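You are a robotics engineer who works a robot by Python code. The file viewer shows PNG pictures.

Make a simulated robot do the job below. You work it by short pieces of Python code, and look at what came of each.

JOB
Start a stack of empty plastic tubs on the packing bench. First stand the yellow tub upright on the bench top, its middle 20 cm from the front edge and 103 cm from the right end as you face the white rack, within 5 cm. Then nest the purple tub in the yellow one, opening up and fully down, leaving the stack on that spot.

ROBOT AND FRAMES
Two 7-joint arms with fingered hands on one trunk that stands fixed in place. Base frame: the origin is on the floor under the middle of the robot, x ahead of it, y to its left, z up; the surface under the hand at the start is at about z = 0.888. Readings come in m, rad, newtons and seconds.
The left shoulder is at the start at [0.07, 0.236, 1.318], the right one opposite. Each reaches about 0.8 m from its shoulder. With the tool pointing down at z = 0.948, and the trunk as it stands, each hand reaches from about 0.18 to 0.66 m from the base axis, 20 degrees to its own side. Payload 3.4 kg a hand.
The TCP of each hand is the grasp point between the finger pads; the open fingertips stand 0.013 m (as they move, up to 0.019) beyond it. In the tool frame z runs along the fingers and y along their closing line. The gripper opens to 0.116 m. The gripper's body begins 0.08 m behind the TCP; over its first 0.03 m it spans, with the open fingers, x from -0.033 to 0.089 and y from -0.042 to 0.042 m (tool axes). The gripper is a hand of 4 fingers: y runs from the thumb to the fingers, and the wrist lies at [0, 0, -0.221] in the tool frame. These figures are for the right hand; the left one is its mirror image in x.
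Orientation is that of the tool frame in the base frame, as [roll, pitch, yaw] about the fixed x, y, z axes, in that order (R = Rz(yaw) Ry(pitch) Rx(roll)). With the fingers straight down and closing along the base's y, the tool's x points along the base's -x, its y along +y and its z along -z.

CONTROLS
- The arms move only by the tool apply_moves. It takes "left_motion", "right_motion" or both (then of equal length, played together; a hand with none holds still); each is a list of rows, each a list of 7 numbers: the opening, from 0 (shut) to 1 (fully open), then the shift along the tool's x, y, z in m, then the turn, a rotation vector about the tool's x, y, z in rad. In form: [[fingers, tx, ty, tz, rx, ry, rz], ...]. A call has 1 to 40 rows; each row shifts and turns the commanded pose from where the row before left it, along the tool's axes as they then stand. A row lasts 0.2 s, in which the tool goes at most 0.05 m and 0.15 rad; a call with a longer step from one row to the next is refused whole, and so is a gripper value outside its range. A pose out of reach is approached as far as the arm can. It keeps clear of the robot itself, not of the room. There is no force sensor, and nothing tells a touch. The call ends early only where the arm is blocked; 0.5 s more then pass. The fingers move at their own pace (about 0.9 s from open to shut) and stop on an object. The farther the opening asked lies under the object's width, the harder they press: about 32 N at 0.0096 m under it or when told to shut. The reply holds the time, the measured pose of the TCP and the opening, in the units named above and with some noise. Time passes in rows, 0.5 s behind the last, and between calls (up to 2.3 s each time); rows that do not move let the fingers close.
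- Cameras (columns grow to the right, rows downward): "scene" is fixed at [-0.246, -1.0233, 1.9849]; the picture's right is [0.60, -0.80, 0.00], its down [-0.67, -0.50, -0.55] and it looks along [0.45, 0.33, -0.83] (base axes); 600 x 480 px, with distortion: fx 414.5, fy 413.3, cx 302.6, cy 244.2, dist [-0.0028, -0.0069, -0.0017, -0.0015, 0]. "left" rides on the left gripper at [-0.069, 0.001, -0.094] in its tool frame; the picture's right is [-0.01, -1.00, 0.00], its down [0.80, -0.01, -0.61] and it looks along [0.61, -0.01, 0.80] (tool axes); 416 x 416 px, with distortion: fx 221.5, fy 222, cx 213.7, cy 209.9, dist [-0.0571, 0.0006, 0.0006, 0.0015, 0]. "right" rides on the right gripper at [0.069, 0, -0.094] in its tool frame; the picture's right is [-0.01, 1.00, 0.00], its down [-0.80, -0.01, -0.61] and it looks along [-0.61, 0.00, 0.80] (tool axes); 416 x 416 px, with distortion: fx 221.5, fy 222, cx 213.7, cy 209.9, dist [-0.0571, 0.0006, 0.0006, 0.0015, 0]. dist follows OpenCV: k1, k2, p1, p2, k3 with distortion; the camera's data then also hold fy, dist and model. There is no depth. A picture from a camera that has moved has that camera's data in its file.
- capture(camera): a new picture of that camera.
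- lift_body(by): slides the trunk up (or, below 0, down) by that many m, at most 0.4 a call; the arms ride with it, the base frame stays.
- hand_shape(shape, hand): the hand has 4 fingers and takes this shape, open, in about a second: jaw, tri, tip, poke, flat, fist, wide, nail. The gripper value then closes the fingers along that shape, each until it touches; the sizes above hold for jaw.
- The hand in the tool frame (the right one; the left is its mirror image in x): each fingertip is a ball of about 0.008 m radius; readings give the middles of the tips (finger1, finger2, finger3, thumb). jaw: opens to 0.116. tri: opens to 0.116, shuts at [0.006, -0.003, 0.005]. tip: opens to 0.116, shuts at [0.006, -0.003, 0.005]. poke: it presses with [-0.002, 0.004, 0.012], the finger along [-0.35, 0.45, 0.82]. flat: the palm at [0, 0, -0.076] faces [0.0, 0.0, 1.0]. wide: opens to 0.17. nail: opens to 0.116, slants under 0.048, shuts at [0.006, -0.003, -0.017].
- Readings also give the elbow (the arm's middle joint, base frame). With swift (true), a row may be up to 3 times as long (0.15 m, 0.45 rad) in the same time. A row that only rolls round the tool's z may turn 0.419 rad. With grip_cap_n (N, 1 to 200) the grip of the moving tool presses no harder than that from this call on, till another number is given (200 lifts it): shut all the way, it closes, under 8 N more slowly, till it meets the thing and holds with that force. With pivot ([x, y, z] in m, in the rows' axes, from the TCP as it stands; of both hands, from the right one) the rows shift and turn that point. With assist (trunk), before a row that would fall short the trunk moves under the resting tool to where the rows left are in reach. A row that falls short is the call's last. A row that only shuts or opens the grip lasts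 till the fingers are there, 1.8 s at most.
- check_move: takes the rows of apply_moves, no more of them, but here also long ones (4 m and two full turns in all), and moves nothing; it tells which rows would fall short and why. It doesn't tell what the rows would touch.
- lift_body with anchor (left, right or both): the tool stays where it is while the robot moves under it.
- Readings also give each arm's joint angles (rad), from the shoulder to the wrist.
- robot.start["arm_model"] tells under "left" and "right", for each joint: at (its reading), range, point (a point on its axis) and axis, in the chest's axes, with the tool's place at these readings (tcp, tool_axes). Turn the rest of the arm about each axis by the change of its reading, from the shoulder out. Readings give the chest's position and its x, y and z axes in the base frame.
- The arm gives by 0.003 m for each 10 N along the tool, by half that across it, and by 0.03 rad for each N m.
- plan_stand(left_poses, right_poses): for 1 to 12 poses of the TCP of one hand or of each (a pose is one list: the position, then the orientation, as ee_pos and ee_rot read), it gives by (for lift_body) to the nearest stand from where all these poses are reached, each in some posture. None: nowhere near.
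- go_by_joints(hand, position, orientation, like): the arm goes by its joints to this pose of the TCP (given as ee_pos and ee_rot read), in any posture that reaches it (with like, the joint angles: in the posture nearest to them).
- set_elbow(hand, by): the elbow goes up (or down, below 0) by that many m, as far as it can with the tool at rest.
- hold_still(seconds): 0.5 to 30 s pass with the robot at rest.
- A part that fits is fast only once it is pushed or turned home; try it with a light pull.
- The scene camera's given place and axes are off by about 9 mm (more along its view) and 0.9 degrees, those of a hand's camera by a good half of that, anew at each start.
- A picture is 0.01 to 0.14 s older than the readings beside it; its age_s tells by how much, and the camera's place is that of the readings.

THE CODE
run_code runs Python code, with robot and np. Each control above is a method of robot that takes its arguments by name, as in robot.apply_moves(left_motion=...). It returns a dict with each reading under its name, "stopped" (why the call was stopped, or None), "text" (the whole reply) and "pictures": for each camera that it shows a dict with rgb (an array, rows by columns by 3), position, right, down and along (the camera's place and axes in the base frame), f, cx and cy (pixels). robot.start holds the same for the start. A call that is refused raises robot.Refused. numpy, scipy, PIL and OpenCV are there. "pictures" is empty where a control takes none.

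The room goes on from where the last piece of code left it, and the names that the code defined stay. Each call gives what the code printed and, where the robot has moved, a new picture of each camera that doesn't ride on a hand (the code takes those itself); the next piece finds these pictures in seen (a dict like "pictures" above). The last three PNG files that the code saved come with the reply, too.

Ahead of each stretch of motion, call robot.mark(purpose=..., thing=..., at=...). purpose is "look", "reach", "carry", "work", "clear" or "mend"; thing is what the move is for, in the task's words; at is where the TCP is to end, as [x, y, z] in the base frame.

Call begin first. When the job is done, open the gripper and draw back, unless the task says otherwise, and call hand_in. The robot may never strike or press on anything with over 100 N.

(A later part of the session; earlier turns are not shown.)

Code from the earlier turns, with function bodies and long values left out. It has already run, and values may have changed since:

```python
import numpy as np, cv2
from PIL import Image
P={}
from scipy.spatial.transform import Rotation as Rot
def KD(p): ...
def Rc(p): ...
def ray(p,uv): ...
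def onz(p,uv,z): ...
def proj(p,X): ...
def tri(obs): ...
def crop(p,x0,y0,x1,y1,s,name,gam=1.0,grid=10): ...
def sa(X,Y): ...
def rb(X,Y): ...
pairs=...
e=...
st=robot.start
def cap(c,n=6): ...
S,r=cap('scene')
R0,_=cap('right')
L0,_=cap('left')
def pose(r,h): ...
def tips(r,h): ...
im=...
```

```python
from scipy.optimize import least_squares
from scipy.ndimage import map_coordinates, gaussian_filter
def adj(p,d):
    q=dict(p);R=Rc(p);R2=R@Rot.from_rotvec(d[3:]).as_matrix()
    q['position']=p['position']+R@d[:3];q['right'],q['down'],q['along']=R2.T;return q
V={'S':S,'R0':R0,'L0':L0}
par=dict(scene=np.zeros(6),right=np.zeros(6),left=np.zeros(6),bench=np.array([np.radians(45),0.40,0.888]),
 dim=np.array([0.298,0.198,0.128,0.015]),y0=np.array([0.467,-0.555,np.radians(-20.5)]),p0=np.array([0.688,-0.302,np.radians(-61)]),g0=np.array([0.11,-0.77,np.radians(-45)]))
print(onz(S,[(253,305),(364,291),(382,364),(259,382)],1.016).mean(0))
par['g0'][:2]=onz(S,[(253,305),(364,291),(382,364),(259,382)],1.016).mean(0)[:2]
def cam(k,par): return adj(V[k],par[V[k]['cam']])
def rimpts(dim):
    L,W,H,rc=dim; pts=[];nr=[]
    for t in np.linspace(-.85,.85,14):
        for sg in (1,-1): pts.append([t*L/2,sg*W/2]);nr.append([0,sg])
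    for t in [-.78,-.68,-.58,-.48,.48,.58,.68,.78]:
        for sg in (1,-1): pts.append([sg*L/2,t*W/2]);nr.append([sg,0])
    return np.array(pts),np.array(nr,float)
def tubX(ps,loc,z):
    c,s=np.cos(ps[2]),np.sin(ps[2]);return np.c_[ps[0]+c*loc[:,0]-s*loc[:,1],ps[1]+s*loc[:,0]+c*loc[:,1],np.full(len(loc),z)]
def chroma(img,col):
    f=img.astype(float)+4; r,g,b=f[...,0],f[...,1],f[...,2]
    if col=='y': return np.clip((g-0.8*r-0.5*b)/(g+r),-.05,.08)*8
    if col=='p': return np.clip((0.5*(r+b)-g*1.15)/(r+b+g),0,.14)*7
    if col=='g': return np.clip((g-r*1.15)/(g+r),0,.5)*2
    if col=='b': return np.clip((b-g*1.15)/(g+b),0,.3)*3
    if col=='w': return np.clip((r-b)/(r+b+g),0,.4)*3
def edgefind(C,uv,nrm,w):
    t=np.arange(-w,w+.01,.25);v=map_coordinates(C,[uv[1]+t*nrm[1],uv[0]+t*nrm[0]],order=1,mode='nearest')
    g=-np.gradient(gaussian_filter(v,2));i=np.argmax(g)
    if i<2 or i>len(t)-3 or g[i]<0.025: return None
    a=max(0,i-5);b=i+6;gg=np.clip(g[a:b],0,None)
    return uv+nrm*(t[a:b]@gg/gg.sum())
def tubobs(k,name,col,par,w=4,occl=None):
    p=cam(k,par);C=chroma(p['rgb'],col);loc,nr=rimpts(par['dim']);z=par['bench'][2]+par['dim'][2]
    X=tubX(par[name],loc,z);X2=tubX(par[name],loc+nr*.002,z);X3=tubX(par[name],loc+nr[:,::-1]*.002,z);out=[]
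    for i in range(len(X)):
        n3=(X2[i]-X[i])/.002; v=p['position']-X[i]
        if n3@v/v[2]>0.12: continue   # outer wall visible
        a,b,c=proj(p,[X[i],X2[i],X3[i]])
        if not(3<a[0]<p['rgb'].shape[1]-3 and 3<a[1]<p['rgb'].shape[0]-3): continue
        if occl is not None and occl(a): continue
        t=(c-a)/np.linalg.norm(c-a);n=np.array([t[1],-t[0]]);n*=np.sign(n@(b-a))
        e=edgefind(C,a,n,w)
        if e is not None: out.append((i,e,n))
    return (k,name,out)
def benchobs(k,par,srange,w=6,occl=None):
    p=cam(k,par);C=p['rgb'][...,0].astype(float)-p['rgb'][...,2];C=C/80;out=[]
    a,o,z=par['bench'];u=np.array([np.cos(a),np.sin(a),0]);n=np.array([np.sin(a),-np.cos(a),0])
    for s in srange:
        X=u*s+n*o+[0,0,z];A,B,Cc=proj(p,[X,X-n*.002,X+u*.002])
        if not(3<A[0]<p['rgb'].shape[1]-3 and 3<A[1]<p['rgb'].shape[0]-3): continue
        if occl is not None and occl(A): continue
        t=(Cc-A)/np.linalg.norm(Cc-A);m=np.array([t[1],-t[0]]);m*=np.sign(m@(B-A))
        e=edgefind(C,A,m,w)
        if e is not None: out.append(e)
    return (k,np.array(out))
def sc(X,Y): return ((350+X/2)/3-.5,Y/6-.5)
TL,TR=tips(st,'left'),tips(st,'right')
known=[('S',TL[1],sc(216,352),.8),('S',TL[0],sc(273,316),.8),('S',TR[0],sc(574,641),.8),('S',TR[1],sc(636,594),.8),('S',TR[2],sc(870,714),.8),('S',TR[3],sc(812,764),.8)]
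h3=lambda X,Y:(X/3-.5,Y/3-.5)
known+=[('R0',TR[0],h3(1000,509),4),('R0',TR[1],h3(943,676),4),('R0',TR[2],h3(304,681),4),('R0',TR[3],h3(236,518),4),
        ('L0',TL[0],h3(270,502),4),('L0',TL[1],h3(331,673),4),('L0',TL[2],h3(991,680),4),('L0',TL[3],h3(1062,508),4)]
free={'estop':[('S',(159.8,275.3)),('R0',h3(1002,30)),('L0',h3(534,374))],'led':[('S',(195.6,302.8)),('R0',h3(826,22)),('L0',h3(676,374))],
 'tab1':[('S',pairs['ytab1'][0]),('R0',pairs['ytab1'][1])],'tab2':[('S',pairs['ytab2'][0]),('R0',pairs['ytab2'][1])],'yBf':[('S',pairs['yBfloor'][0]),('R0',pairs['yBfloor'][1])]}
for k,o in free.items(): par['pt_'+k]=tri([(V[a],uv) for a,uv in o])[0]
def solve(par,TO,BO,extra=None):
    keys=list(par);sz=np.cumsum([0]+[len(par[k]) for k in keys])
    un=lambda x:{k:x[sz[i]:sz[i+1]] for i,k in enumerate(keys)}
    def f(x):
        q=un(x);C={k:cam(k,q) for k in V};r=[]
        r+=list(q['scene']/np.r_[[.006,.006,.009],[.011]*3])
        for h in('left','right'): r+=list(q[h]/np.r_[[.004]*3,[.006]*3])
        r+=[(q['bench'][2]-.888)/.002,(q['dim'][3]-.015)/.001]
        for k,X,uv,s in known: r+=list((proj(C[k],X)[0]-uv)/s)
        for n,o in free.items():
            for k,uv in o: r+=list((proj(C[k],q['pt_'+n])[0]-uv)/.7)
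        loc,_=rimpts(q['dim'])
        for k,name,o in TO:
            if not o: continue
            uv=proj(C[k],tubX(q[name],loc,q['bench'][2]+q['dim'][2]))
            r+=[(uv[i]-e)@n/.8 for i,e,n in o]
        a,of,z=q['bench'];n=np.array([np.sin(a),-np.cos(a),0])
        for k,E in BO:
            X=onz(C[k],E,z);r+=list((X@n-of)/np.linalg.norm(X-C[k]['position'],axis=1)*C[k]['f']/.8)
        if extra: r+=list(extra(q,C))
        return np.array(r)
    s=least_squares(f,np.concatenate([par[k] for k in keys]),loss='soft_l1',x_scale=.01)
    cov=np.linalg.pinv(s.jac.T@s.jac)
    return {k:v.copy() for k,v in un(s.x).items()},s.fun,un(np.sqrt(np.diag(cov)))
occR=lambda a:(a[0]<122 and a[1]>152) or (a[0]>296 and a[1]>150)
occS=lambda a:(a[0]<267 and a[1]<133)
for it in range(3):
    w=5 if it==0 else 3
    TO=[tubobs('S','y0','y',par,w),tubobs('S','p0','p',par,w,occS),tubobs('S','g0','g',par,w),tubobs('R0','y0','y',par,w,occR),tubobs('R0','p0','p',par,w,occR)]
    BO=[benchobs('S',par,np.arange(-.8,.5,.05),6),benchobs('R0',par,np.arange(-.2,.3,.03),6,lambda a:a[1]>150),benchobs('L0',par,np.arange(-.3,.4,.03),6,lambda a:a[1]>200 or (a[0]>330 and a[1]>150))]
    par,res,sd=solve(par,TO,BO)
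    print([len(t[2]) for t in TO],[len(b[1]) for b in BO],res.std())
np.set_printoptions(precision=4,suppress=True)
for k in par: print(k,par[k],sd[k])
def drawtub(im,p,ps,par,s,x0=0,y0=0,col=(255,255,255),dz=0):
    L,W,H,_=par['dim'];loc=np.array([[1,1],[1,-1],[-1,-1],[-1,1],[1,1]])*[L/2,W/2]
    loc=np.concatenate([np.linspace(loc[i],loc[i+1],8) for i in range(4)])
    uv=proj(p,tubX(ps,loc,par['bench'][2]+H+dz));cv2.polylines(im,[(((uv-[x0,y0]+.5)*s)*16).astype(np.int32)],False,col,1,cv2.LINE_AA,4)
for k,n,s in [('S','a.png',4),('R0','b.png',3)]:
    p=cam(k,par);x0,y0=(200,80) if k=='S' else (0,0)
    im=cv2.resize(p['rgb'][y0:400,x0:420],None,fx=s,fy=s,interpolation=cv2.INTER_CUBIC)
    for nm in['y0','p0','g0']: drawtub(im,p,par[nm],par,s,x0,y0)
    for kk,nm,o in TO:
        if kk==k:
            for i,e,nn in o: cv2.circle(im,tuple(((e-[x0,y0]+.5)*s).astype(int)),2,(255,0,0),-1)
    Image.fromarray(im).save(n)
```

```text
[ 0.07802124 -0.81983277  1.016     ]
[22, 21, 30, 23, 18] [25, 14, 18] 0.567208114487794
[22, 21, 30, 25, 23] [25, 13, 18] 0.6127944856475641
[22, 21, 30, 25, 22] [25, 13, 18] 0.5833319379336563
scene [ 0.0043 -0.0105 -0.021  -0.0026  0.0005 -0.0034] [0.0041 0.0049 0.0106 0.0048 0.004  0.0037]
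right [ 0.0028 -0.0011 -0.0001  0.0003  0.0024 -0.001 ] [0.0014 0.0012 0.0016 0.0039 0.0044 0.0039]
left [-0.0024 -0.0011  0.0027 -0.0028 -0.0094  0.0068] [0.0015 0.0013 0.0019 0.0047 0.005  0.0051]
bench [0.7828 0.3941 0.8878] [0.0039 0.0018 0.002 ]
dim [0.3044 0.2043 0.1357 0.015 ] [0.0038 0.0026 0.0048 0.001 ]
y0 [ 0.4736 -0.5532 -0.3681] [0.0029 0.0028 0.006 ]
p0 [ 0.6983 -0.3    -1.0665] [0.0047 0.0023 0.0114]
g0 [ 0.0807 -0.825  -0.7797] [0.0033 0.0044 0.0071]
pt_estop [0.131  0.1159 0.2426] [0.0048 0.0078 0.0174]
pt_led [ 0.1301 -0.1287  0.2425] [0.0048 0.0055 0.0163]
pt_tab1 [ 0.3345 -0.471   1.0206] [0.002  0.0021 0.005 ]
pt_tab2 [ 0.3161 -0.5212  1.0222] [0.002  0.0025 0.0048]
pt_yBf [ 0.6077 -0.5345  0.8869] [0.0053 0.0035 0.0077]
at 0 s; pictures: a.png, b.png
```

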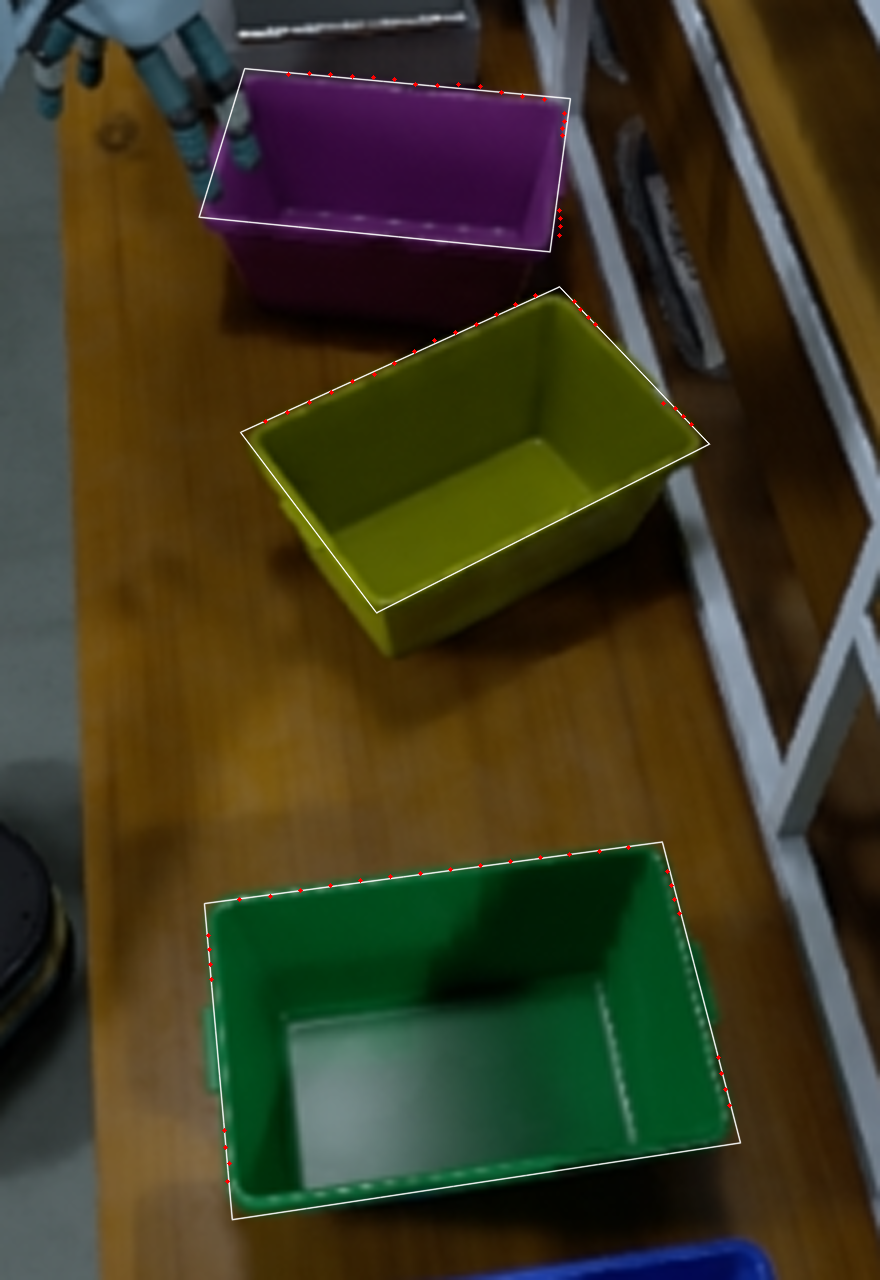

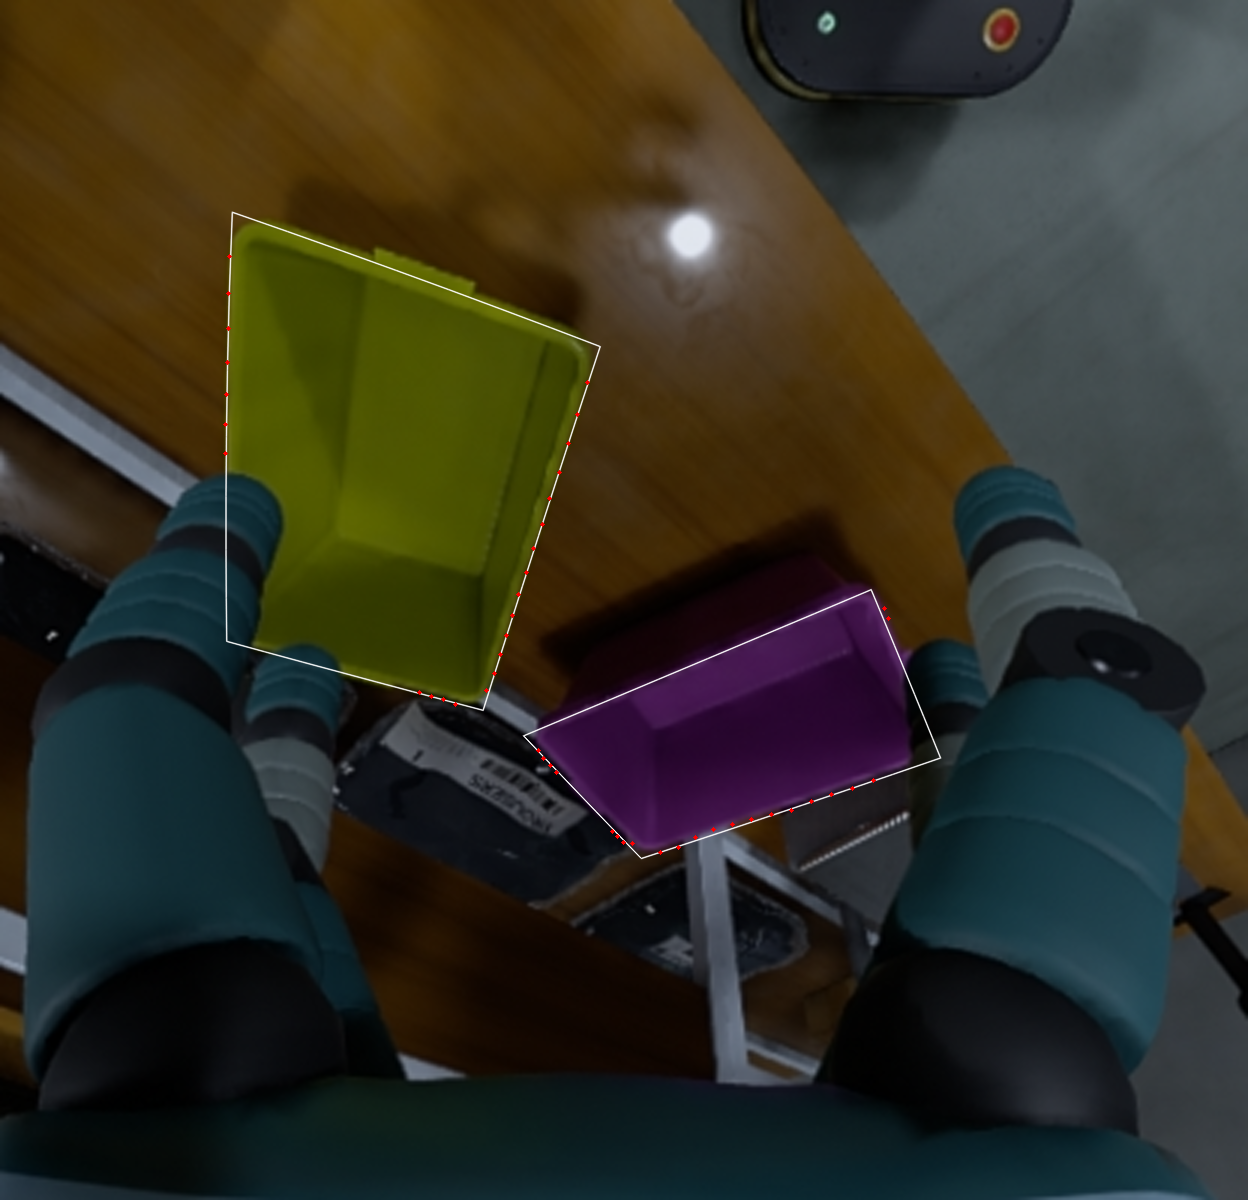

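```python
AM=st['arm_model']['right'];q0=np.array(AM['at']);rng=np.array(AM['range'])
CH=np.array(st['chest position']);CA=np.array(st['chest axes']).T
def fk(q):
    R=np.eye(3);t=np.zeros(3);pts=[]
    for i in range(7):
        a=np.array(AM['axis'][i]);a=a/np.linalg.norm(a);p=np.array(AM['point'][i]);pts.append(R@p+t)
        Ri=Rot.from_rotvec(a*(q[i]-q0[i])).as_matrix();t=R@(p-Ri@p)+t;R=R@Ri
    return CH+CA@(R@AM['tcp']+t),CA@R@np.array(AM['tool_axes']).T,CH+np.array(pts)@CA.T
print(fk(q0)[:2])
def ori(head,roll=0,pitch=0):
    # head: direction in which the camera looks; roll>0: fingers lean toward tool +y ; pitch>0: fingers lean toward heading
    Rb=np.diag([-1.,1,-1])
    return Rot.from_euler('z',head,degrees=True).as_matrix()@Rb@Rot.from_euler('x',-roll,degrees=True).as_matrix()@Rot.from_euler('y',-pitch,degrees=True).as_matrix()
def ik(p,R,qs):
    f=lambda q:(lambda a:np.r_[(a[0]-p)*100,Rot.from_matrix(a[1]@R.T).as_rotvec()*30,(q-qs)*.1])(fk(q))
    s=least_squares(f,np.clip(qs,rng[:,0]+.051,rng[:,1]-.051),bounds=(rng[:,0]+.05,rng[:,1]-.05));return s.x,np.linalg.norm(s.fun[:6])
pR,RR=pose(st,'right');c_t=RR.T@(R0['position']-pR);Rc_t=RR.T@Rc(R0)
def vcam(p,R):
    q=dict(R0);q['position']=p+R@c_t;q['right'],q['down'],q['along']=(R@Rc_t).T;return q
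def B(s,d,z=None):
    a,o,zb=par['bench'];return np.array([np.cos(a),np.sin(a),0])*s+np.array([np.sin(a),-np.cos(a),0])*(o+d)+[0,0,zb if z is None else z]
def SD(X):
    a,o,zb=par['bench'];X=np.atleast_2d(X);return np.c_[X[:,0]*np.cos(a)+X[:,1]*np.sin(a),X[:,0]*np.sin(a)-X[:,1]*np.cos(a)-o,X[:,2]]
Sc=cam('S',par)
print('left end',SD(onz(Sc,[(243,12),(307,8.5)],.888)),'back edge',SD(onz(Sc,[(384,270),(433,440)],.888)),'bottom',SD(onz(Sc,[(228,479),(445,479)],.888)))
print('blue',SD(onz(Sc,[(260,407),(391,388)],1.023)))
for nm in['y0','p0','g0']:print(nm,SD(np.r_[par[nm][:2],0]))
for p,h,ro,pi in [((.3,-.52,1.32),-60,-30,0),((.3,-.52,1.32),-50,-35,0),((.3,-.55,1.32),-70,-28,0),((.25,-.6,1.32),-80,-25,10),((.25,-.6,1.32),-90,-15,15),((.28,-.58,1.30),-60,-30,0),((.28,-.58,1.30),-45,-38,0)]:
    R=ori(h,ro,pi);q,e=ik(np.array(p),R,q0);vc=vcam(np.array(p),R)
    print(p,h,ro,pi,q.round(2),round(e,3),SD(vc['position']).round(2),proj(vc,[B(-1.23,0),B(-1.23,.45),B(-1.4,0),B(-.62,.1,1.02),B(-.62,.4,1.02)]).round(0).tolist())
```

```text
(array([ 0.338 , -0.3782,  1.3254]), array([[-1.    , -0.0005,  0.0013],
       [-0.0005,  1.    , -0.0008],
       [-0.0013, -0.0008, -1.    ]]))
left end [[1.3026 0.1661 0.888 ]
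 [1.2933 0.4982 0.888 ]] back edge [[-0.2957  0.506   0.888 ]
 [-0.7877  0.5067  0.888 ]] bottom [[-0.8011  0.0009  0.888 ]
 [-0.874   0.5088  0.888 ]]
blue [[-0.6792  0.0979  1.023 ]
 [-0.6799  0.4026  1.023 ]]
y0 [[-0.0544  0.3321  0.    ]]
p0 [[0.2835 0.3111 0.    ]]
g0 [[-0.5246  0.2477  0.    ]]
(0.3, -0.52, 1.32) -60 -30 0 [ 0.01  2.46 -0.17  1.6  -1.    1.86  2.47] 0.0 [[-0.09  0.13  1.4 ]] [[46.0, 100.0], [94.0, 191.0], [33.0, 108.0], [109.0, 101.0], [152.0, 204.0]]
(0.3, -0.52, 1.32) -50 -35 0 [ 0.01  2.47 -0.15  1.69 -1.09  1.85  2.38] 0.0 [[-0.09  0.12  1.4 ]] [[56.0, 47.0], [93.0, 152.0], [41.0, 53.0], [122.0, 61.0], [150.0, 176.0]]
(0.3, -0.55, 1.32) -70 -28 0 [-0.05  2.41 -0.21  1.43 -0.98  1.89  2.51] 0.0 [[-0.1   0.16  1.4 ]] [[56.0, 139.0], [109.0, 221.0], [45.0, 149.0], [113.0, 124.0], [167.0, 221.0]]
(0.25, -0.6, 1.32) -80 -25 10 [ 0.21  2.42 -0.44  1.54 -1.11  1.78  2.55] 0.0 [[-0.17  0.16  1.39]] [[65.0, 140.0], [132.0, 214.0], [55.0, 153.0], [124.0, 110.0], [196.0, 206.0]]
(0.25, -0.6, 1.32) -90 -15 15 [ 0.32  2.47 -0.52  1.62 -1.07  1.66  2.73] 0.0 [[-0.17  0.16  1.39]] [[55.0, 172.0], [138.0, 228.0], [49.0, 187.0], [104.0, 130.0], [197.0, 205.0]]
(0.28, -0.58, 1.3) -60 -30 0 [ 0.06  2.37 -0.3   1.53 -1.13  1.82  2.35] 0.0 [[-0.15  0.16  1.38]] [[43.0, 91.0], [93.0, 189.0], [30.0, 100.0], [111.0, 84.0], [157.0, 200.0]]
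(0.28, -0.58, 1.3) -45 -38 0 [ 0.09  2.4  -0.3   1.7  -1.27  1.78  2.23] 0.0 [[-0.15  0.15  1.37]] [[65.0, 8.0], [97.0, 127.0], [48.0, 14.0], [139.0, 22.0], [159.0, 159.0]]
at 0 s; pictures: none, as the robot has not moved
```

```python
from scipy.spatial.transform import Slerp, RotationSpline
from scipy.interpolate import PchipInterpolator, CubicSpline
cmd=dict(p=pR.copy(),R=RR.copy(),g=1.0)
def plan(wps,vmax=.042,wmax=.13,start=None,ease=True,n=None):
    s=start or cmd
    Ps=[s['p']]+[np.array(w[0],float) for w in wps];Rs=[s['R']]+[w[1] for w in wps];G=[s['g']]+[w[2] for w in wps]
    rv=np.array([Rot.from_matrix(Rs[0].T@R).as_rotvec() for R in Rs])
    d=[max(np.linalg.norm(Ps[i+1]-Ps[i])/vmax,np.linalg.norm(Rot.from_matrix(Rs[i].T@Rs[i+1]).as_rotvec())/wmax,.3) for i in range(len(wps))]
    T=np.r_[0,np.cumsum(d)];Y=np.c_[np.array(Ps),rv,G]
    F=PchipInterpolator(T,Y) if len(T)>2 else (lambda t:Y[0]+np.outer(t/T[-1],Y[1]-Y[0]))
    N=n or int(np.ceil(T[-1]))+(1 if ease else 0)
    while True:
        w=np.ones(N)
        if ease and N>3: w[0]=.5;w[-1]=.35;w[-2]=.75
        t=np.cumsum(w)/w.sum()*T[-1];y=F(t);rows=[];p,R=s['p'],s['R'];path=[]
        for k in y:
            R2=Rs[0]@Rot.from_rotvec(k[3:6]).as_matrix()
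            rows.append([float(np.clip(k[6],0,1))]+list(R.T@(k[:3]-p))+list(Rot.from_matrix(R.T@R2).as_rotvec()));p,R=k[:3],R2;path.append((p,R))
        a=np.array(rows)
        if np.linalg.norm(a[:,1:4],axis=1).max()<.0495 and np.linalg.norm(a[:,4:],axis=1).max()<.148: break
        N+=1
    return [[float(x) for x in r] for r in rows],dict(p=p,R=R,g=G[-1]),path
def run(pl,**kw):
    global cmd,last
    last=robot.apply_moves(right_motion=pl[0],**kw);cmd=pl[1]
    p,R=pose(last,'right')
    print('stopped',last['stopped'],'t',last['time_s'],'pos',p,'err',p-cmd['p'],'roterr',Rot.from_matrix(R@cmd['R'].T).as_rotvec(),'w',last['right_gripper_width'],'q',last['right_joint angles'],'elbow',last['right_elbow'],'chest',last['chest position'])
    return last
pl=plan([((.31,-.52,1.32),ori(-52,-36),.55)])
ck=robot.check_move(right_motion=pl[0]);print(len(pl[0]),ck['text'])
```

```text
10 every row is in reach
right fingertips at the last pose, as now bent (base frame): [[0.336, -0.471, 1.278], [0.36, -0.501, 1.278], [0.276, -0.567, 1.356], [0.252, -0.537, 1.356]]
at 0 s; pictures: scene
```

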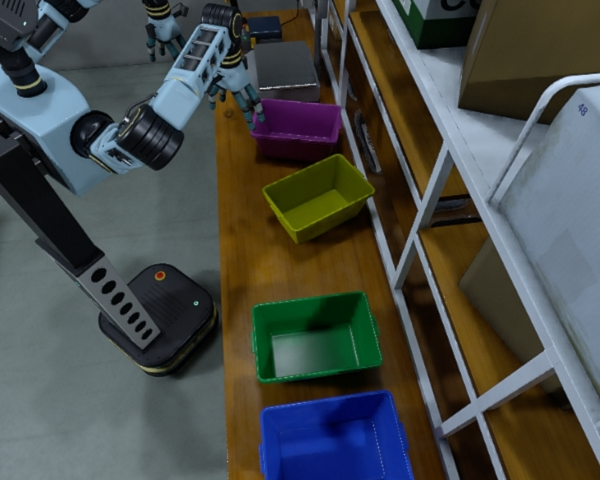

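```python
robot.mark(purpose='look',thing='right end of the packing bench',at=[.31,-.52,1.32])
run(pl)
R1,r1=cap('right');S1,_=cap('scene',4)
print(R1['position'],R1['along'],vcam(cmd['p'],cmd['R'])['along'])
crop(R1,0,0,416,416,3,'a.png',.7,20)
crop(R1,0,0,200,220,6,'b.png',.6,10)
```

```text
stopped None t 3.5 pos [ 0.3081 -0.5183  1.3199] err [-0.0019  0.0017 -0.0001] roterr [ 0.0069 -0.0006  0.002 ] w 0.0634 q [-0.028, 2.468, -0.112, 1.658, -1.079, 1.883, 2.41] elbow [0.1024, -0.4119, 1.5303] chest [0.0027, -0.0014, 1.3181]
[ 0.3103 -0.4302  1.3969] [ 0.0056 -0.7639 -0.6453] [ 0.0019 -0.7669 -0.6418]
at 3 s; pictures: scene, a.png, b.png
```

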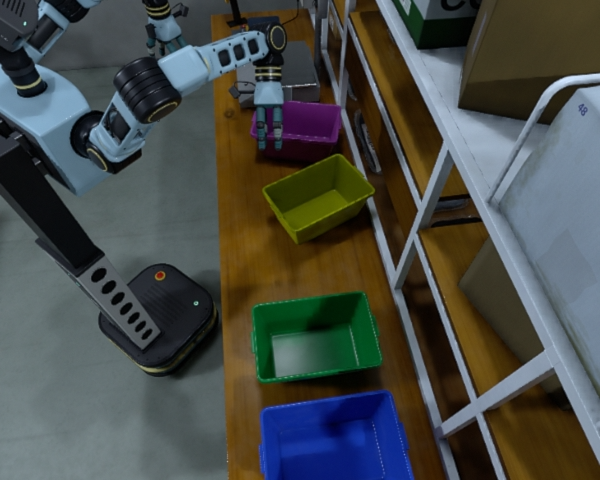

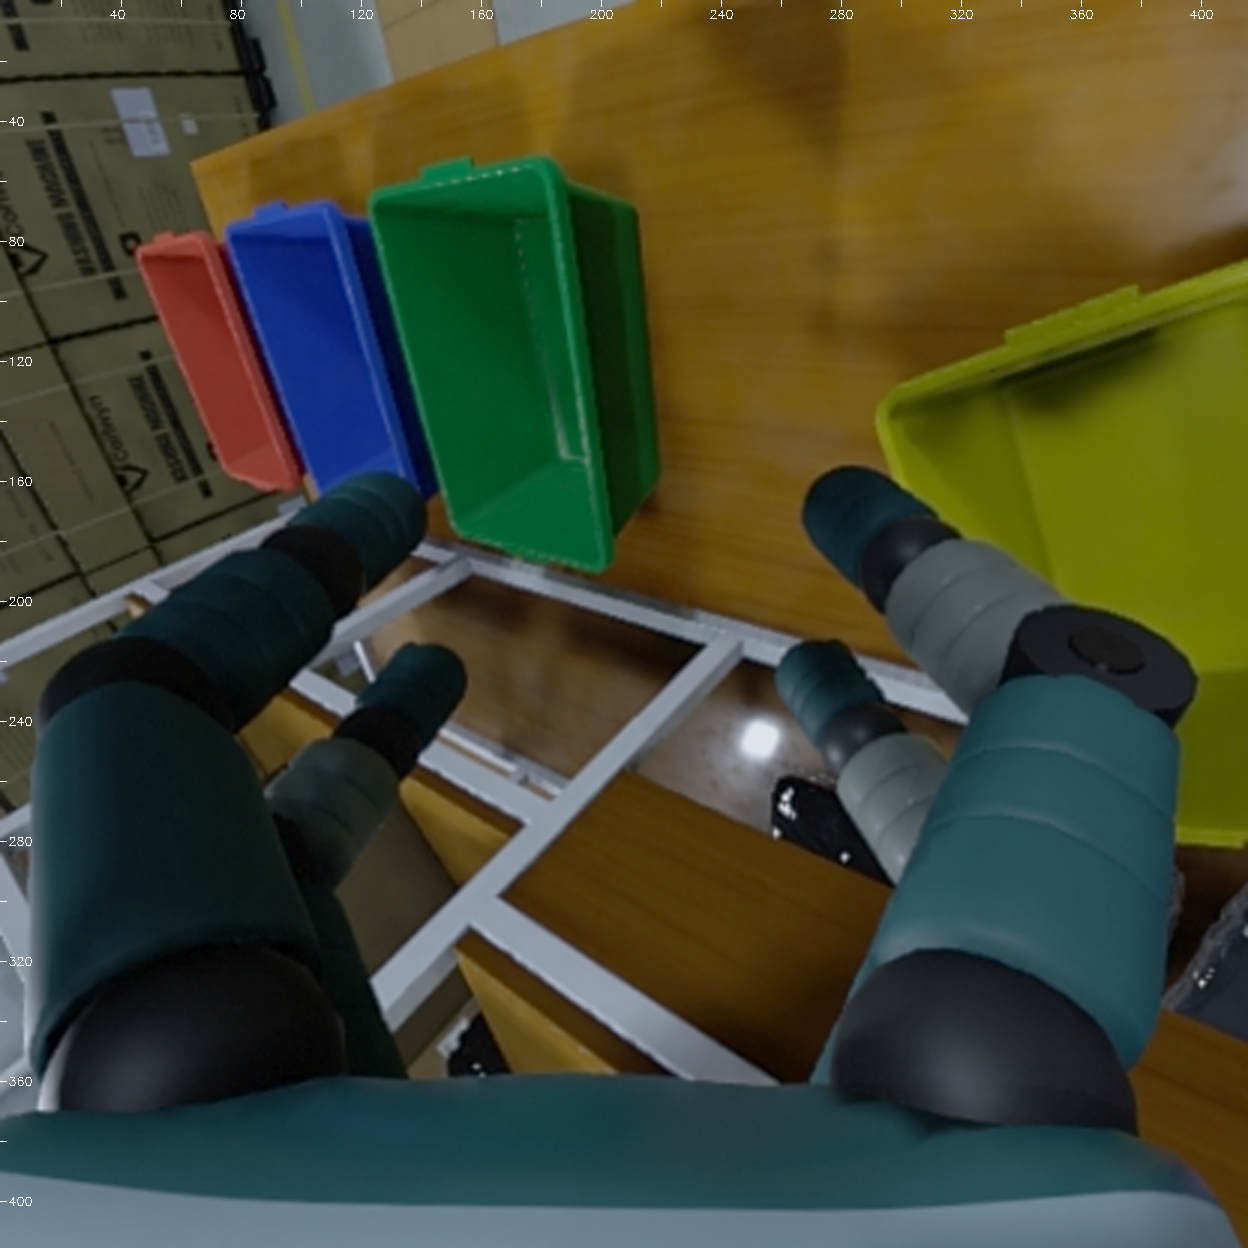

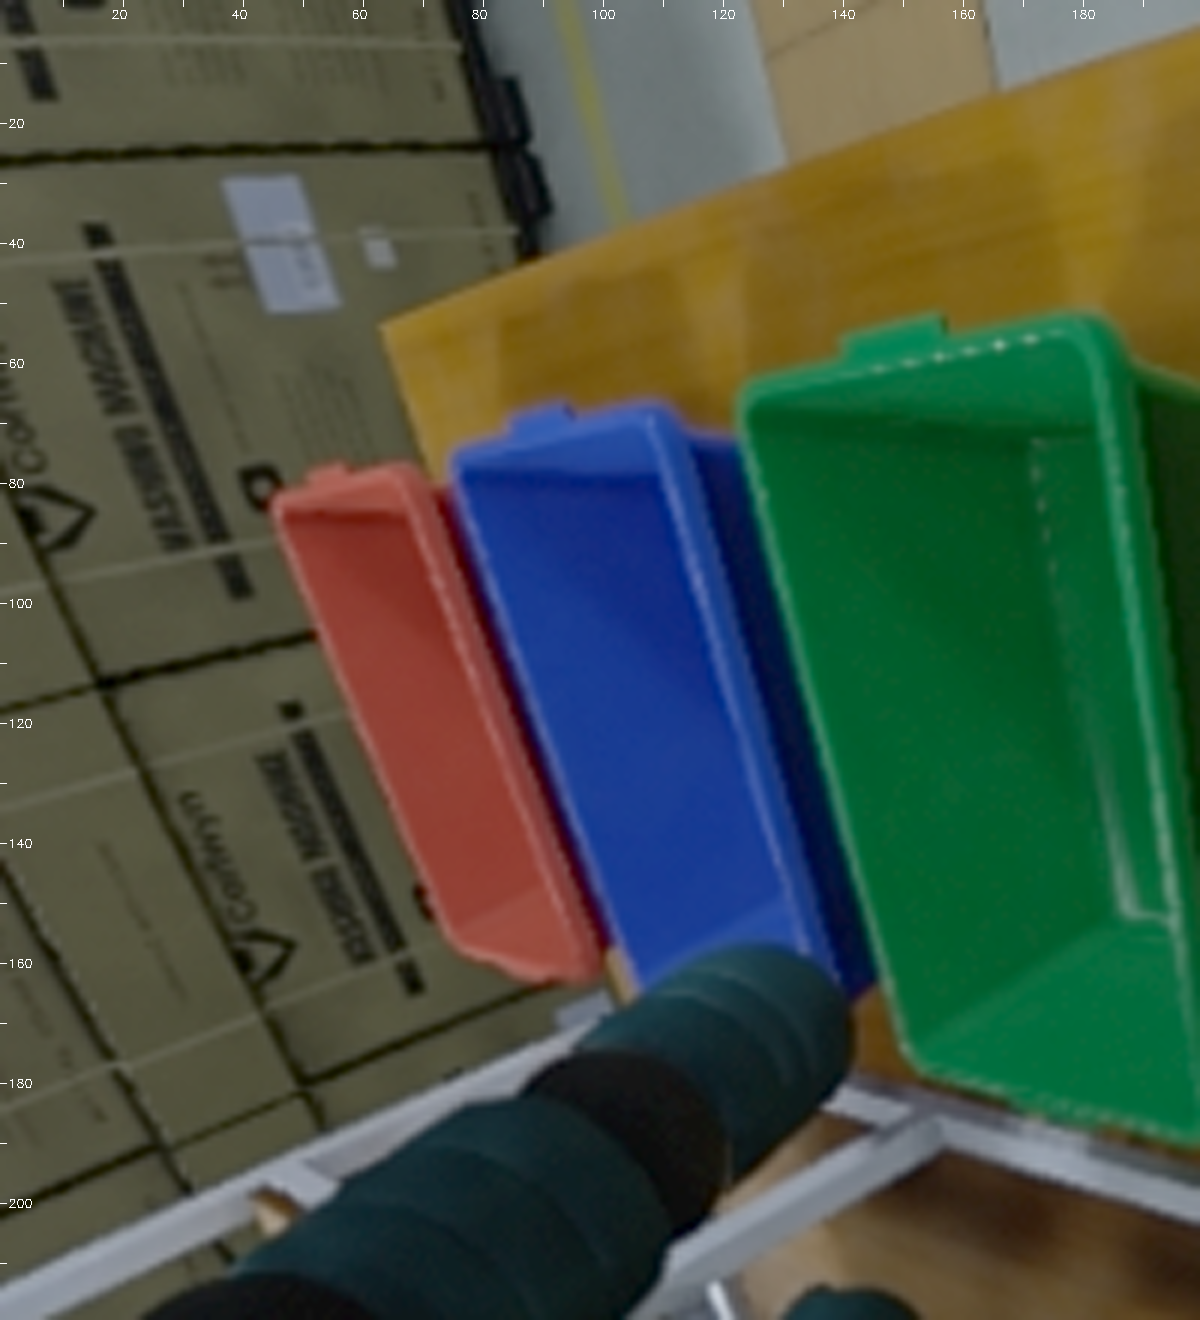

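```python
V['R1']=R1;V['S1']=S1
occR1=lambda a:(a[0]<146 and a[1]>155) or (a[0]>262 and a[1]>150)
par['end']=np.array([-1.2])
endpx=np.array([(380/6-.5,324/6-.5),(400/6-.5,385/6-.5),(425/6-.5,460/6-.5),(607/6-.5,957/6-.5)])
free['gtab1']=[('S',(200+257/5-.5,270+313/5-.5)),('R1',(943/6-.5,315/6-.5))]
free['gtab2']=[('S',(200+262/5-.5,270+413/5-.5)),('R1',(843/6-.5,342/6-.5))]
free['btab1']=[('S',(200+294/5-.5,270+875/5-.5)),('R1',(570/6-.5,402/6-.5))]
free['btab2']=[('S',(200+304/5-.5,270+1018/5-.5)),('R1',(511/6-.5,418/6-.5))]
free['tab1'].append(('R1',h3(1138,286)));free['tab2'].append(('R1',h3(1006,331)))
for k,o in free.items():
    if 'pt_'+k not in par: par['pt_'+k]=tri([(cam(a,par),uv) for a,uv in o])[0]
def extra(q,C):
    a,of,z=q['bench'];X=onz(C['R1'],endpx,z)
    return (X[:,0]*np.cos(a)+X[:,1]*np.sin(a)-q['end'][0])/.008
for it in range(3):
    w=4 if it==0 else 3
    TO=[tubobs('S','y0','y',par,w),tubobs('S1','p0','p',par,w,lambda a:253<a[0]<287),tubobs('S','g0','g',par,w),tubobs('R0','y0','y',par,w,occR),tubobs('R0','p0','p',par,w,occR),tubobs('R1','g0','g',par,w,occR1),tubobs('R1','y0','y',par,w,occR1)]
    BO=[benchobs('S',par,np.arange(-.8,.5,.05),6),benchobs('R0',par,np.arange(-.2,.3,.03),6,lambda a:a[1]>150),benchobs('L0',par,np.arange(-.3,.4,.03),6,lambda a:a[1]>200 or (a[0]>330 and a[1]>150)),benchobs('R1',par,np.arange(-1.15,-.3,.04),4)]
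    par,res,sd=solve(par,TO,BO,extra)
    print([len(t[2]) for t in TO],[len(b[1]) for b in BO],res.std())
for k in par: print(k,par[k],sd[k])
print(SD(onz(cam('R1',par),endpx,par['bench'][2])), SD(onz(R1,endpx,.888)))
print('left end',SD(onz(cam('S1',par),[(213,14.5),(307,8.5)],.888)))
# finger joints in tool frame
tc=dict(R0);tc['position']=c_t;tc['right'],tc['down'],tc['along']=Rc_t.T;tc=adj(tc,par['right'])
def onx(uv,x):
    d=ray(tc,[uv])[0];return tc['position']+d*(x-tc['position'][0])/d[0]
for nm,x,l in [('open f1',.019,[(1000,512),(1022,560),(1075,690),(990,1060)]),('half f1',.019,[(848,510),(908,565),(1050,700),(985,1060)]),('half f2',-.019,[(812,678),(852,742),(895,815)]),
   ('open th',.019,[(234,520),(207,580),(135,715),(190,1040)]),('half th',.019,[(380,518),(312,575),(145,715),(190,1040)]),('half f3',-.019,[(432,680),(385,742),(300,850)]),('open f3',-.019,[(302,682),(292,738),(285,870)])]:
    print(nm,[onx(h3(*a),x)[1:].round(4).tolist() for a in l])
print(r1['right_fingertips'] if 'right_fingertips' in r1 else last['right_fingertips'])
crop(S1,220,20,320,160,8,'a.png',.7)
crop(S1,130,0,200,70,10,'b.png',.7)
```

```text
[22, 22, 30, 25, 23, 29, 7] [25, 13, 18, 18] 0.6605229286266447
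[22, 22, 30, 25, 22, 28, 7] [25, 13, 18, 18] 0.5840152421099966
[22, 22, 30, 25, 22, 28, 7] [25, 13, 18, 18] 0.5883465192477643
scene [ 0.0032 -0.0082 -0.0146  0.0005 -0.0003 -0.0008] [0.003  0.0038 0.008  0.0029 0.003  0.0022]
right [ 0.003  -0.0009  0.0005  0.0005  0.0019  0.0039] [0.0012 0.001  0.0009 0.0026 0.0032 0.0022]
left [-0.002  -0.0011  0.0025 -0.0024 -0.0115  0.0071] [0.0015 0.0012 0.0019 0.0042 0.004  0.0046]
bench [0.7812 0.3937 0.8877] [0.0024 0.0012 0.002 ]
dim [0.3017 0.2024 0.1387 0.015 ] [0.0026 0.0019 0.0038 0.001 ]
y0 [ 0.4709 -0.5511 -0.3727] [0.0017 0.0017 0.0046]
p0 [ 0.6954 -0.3003 -1.0746] [0.0036 0.002  0.0109]
g0 [ 0.0801 -0.822  -0.7816] [0.0024 0.0033 0.0053]
pt_estop [0.134  0.1168 0.25  ] [0.0034 0.0069 0.0148]
pt_led [ 0.1323 -0.1264  0.2494] [0.0033 0.0044 0.0139]
pt_tab1 [ 0.3359 -0.4693  1.0202] [0.0014 0.0013 0.0046]
pt_tab2 [ 0.3157 -0.519   1.0232] [0.0011 0.0016 0.0042]
pt_yBf [ 0.6052 -0.5332  0.8899] [0.0045 0.0027 0.0067]
end [-1.1997] [0.0087]
pt_gtab1 [-0.0093 -0.6887  1.0187] [0.0031 0.0026 0.0037]
pt_gtab2 [-0.0463 -0.7264  1.0212] [0.0034 0.0028 0.0037]
pt_btab1 [-0.1942 -0.8699  1.0177] [0.0046 0.0037 0.0039]
pt_btab2 [-0.2334 -0.9089  1.019 ] [0.005 0.004 0.004]
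[[-1.1991 -0.0012  0.8877]
 [-1.2002  0.0363  0.8877]
 [-1.2014  0.0841  0.8877]
 [-1.198   0.4602  0.8877]] [[-1.2177 -0.0012  0.888 ]
 [-1.2186  0.0368  0.888 ]
 [-1.2196  0.0852  0.888 ]
 [-1.2144  0.4658  0.888 ]]
left end [[1.3069 0.0119 0.888 ]
 [1.2999 0.4978 0.888 ]]
open f1 [[0.064, 0.0034], [0.0605, -0.012], [0.0535, -0.0403], [0.028, -0.0779]]
half f1 [[0.0385, 0.0043], [0.0429, -0.0132], [0.0498, -0.0419], [0.0277, -0.0779]]
half f2 [[0.0382, 0.0055], [0.0418, -0.0121], [0.0448, -0.0283]]
open th [[-0.0651, 0.0043], [-0.0598, -0.0146], [-0.0535, -0.0428], [-0.029, -0.0765]]
half th [[-0.0394, 0.0037], [-0.0441, -0.0138], [-0.0523, -0.0428], [-0.029, -0.0765]]
half f3 [[-0.0389, 0.0062], [-0.0435, -0.0109], [-0.0503, -0.0341]]
open f3 [[-0.0661, 0.0059], [-0.0616, -0.0098], [-0.0513, -0.0377]]
[[0.0188, 0.0384, 0.0048], [-0.0197, 0.0384, 0.0047], [-0.0193, -0.0391, 0.0054], [0.0198, -0.0399, 0.0052]]
at 3 s; pictures: a.png, b.png
```

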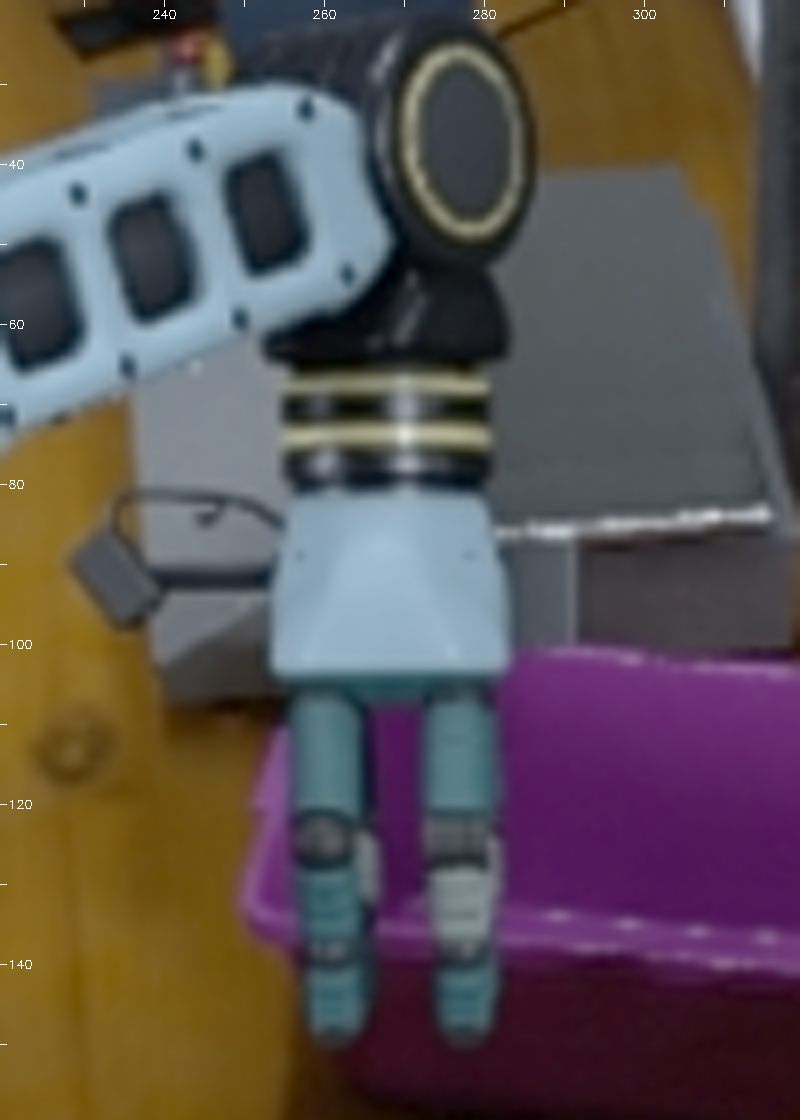

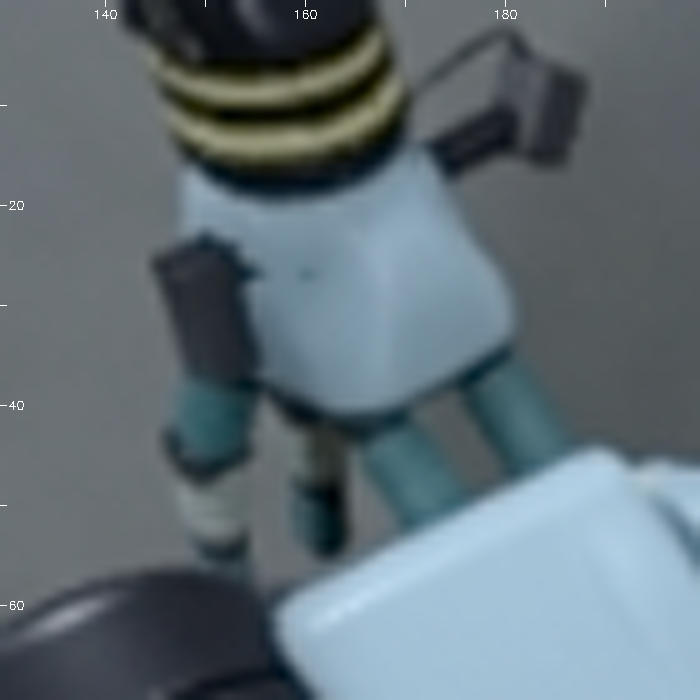

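```python
ZR=1.024
def grasp(ps,side,D=.022,lean=27,zr=None,along=0):
    # side +1: left long wall, -1: right long wall
    R=ori(np.degrees(ps[2]),-side*lean)
    X=tubX(ps,np.array([[along,side*(.0905-D*.158)]]),(zr or ZR)-D)[0]
    return X-.005*R[:,2],R
tgt=np.r_[B(par['end'][0]+1.03,.20)[:2],par['bench'][0]-np.pi/2];print('target',tgt)
gy,Ry=grasp(par['y0'],1);gt,Rt=grasp(tgt,1);gp,Rp=grasp(par['p0'],-1);gn,Rn=grasp(tgt,-1)
up=np.array([0,0,1.])
q=np.array(last['right_joint angles'])
for nm,p,R in [('prey',gy-.09*Ry[:,2],Ry),('y',gy,Ry),('t',gt,Rt),('t+',gt-.1*Rt[:,2],Rt),('prep',gp-.09*Rp[:,2],Rp),('p',gp,Rp),('p+',gp+up*.17,Rp),('n+',gn+up*.17,Rn),('n',gn+up*.03,Rn)]:
    q,e=ik(p,R,q);print(nm,p,q.round(2),round(e,3),'elbow',fk(q)[2][3],'wrist sd',SD(fk(q)[2][5]))
def longrows(poses,start=None):
    s=start or cmd;p,R=s['p'],s['R'];rows=[]
    for p2,R2 in poses:
        rows.append([.55]+[float(x) for x in np.r_[R.T@(p2-p),Rot.from_matrix(R.T@R2).as_rotvec()]]);p,R=p2,R2
    return rows
print(robot.check_move(right_motion=longrows([(gy-.09*Ry[:,2],Ry),(gy,Ry),(gy+up*.04,Ry),(gt+up*.04,Rt),(gt,Rt),(gt-.1*Rt[:,2],Rt),(gp-.09*Rp[:,2],Rp),(gp,Rp),(gp+up*.17,Rp),(gn+up*.17,Rn),(gn+up*.03,Rn)]))['text'])
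```

```text
target [ 0.2975 -0.541  -0.7896]
prey [ 0.5183 -0.4299  1.0866] [-1.05  2.52  0.52  1.29 -1.27  1.38  2.33] 0.001 elbow [ 0.2818 -0.3839  1.411 ] wrist sd [[0.1572 0.2357 1.2839]]
y [ 0.5034 -0.4679  1.0065] [-1.1   2.52  0.31  1.33 -1.23  1.11  2.33] 1.281 elbow [ 0.2845 -0.3883  1.3965] wrist sd [[0.1092 0.244  1.2116]]
t [ 0.3609 -0.4781  1.0065] [-0.81  2.38  0.01  1.74 -1.2   1.07  2.75] 0.001 elbow [ 0.2331 -0.4238  1.434 ] wrist sd [[0.0201 0.1999 1.2037]]
t+ [ 0.3932 -0.4462  1.0956] [-0.64  2.45  0.09  1.72 -1.07  1.29  2.7 ] 0.0 elbow [ 0.2197 -0.4073  1.4717] wrist sd [[0.0655 0.1999 1.2928]]
prep [ 0.5809 -0.3623  1.0866] [-0.85  2.22  0.4   1.52 -0.86  0.64  2.73] 0.0 elbow [ 0.2188 -0.4458  1.4135] wrist sd [[0.061  0.2443 1.2839]]
p [ 0.6169 -0.3428  1.0065] [-1.1   2.52  0.26  1.32 -0.27  0.43  2.34] 0.565 elbow [ 0.2839 -0.3894  1.3958] wrist sd [[0.0967 0.2516 1.2066]]
p+ [ 0.6169 -0.3428  1.1765] [-0.72  2.52  0.24  1.35 -0.4   0.76  2.54] 0.0 elbow [ 0.2392 -0.3899  1.47  ] wrist sd [[0.1002 0.2558 1.3737]]
n+ [ 0.2341 -0.6039  1.1765] [ 0.41  2.4  -1.24  1.55 -0.21  1.22  1.25] 0.001 elbow [ 0.005  -0.4407  1.4891] wrist sd [[-0.3594  0.2     1.3738]]
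n [ 0.2341 -0.6039  1.0365] [ 0.43  2.12 -1.42  1.53 -0.21  0.94  1.12] 0.0 elbow [ 0.025  -0.4836  1.4274] wrist sd [[-0.3595  0.2     1.2337]]
every row is in reach
right fingertips at the last pose, as now bent (base frame): [[0.245, -0.562, 1.051], [0.272, -0.588, 1.051], [0.223, -0.637, 1.015], [0.195, -0.611, 1.015]]
at 3 s; pictures: scene
```

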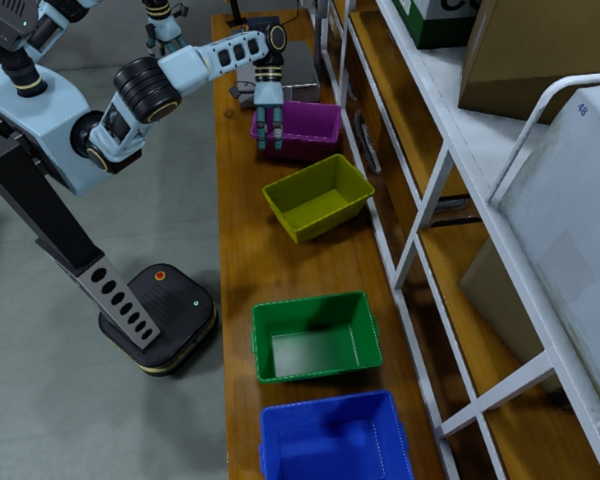

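```python
pre=gy-.085*Ry[:,2]
pl=plan([(pre,Ry,.55)])
pl2=plan([(gy,Ry,.55)],start=pl[1],vmax=.03)
t=robot.check_move(right_motion=pl[0]+pl2[0])['text'];print(len(pl[0]),t)
if t.startswith('every'):
    robot.mark(purpose='reach',thing='yellow tub',at=[float(x) for x in gy])
    run(pl)
    R2,r2=cap('right');S2,_=cap('scene',4)
    V['R2']=R2
    p=cam('R2',par);im=cv2.resize((255*(p['rgb']/255.)**.7).astype(np.uint8),None,fx=3,fy=3,interpolation=cv2.INTER_CUBIC)
    for nm in['y0','p0']: drawtub(im,p,par[nm],par,3)
    Image.fromarray(im).save('a.png')
```

```text
9 every row is in reach
right fingertips at the last pose, as now bent (base frame): [[0.496, -0.427, 0.986], [0.531, -0.441, 0.986], [0.506, -0.506, 1.021], [0.47, -0.493, 1.021]]
stopped None t 5.7 pos [ 0.5173 -0.428   1.0831] err [-0.0002  0.004   0.0009] roterr [ 0.0052  0.0087 -0.0019] w 0.0633 q [-1.044, 2.499, 0.529, 1.318, -1.283, 1.391, 2.347] elbow [0.2765, -0.388, 1.4118] chest [0.0047, -0.0025, 1.3188]
at 6 s; pictures: scene, a.png
```

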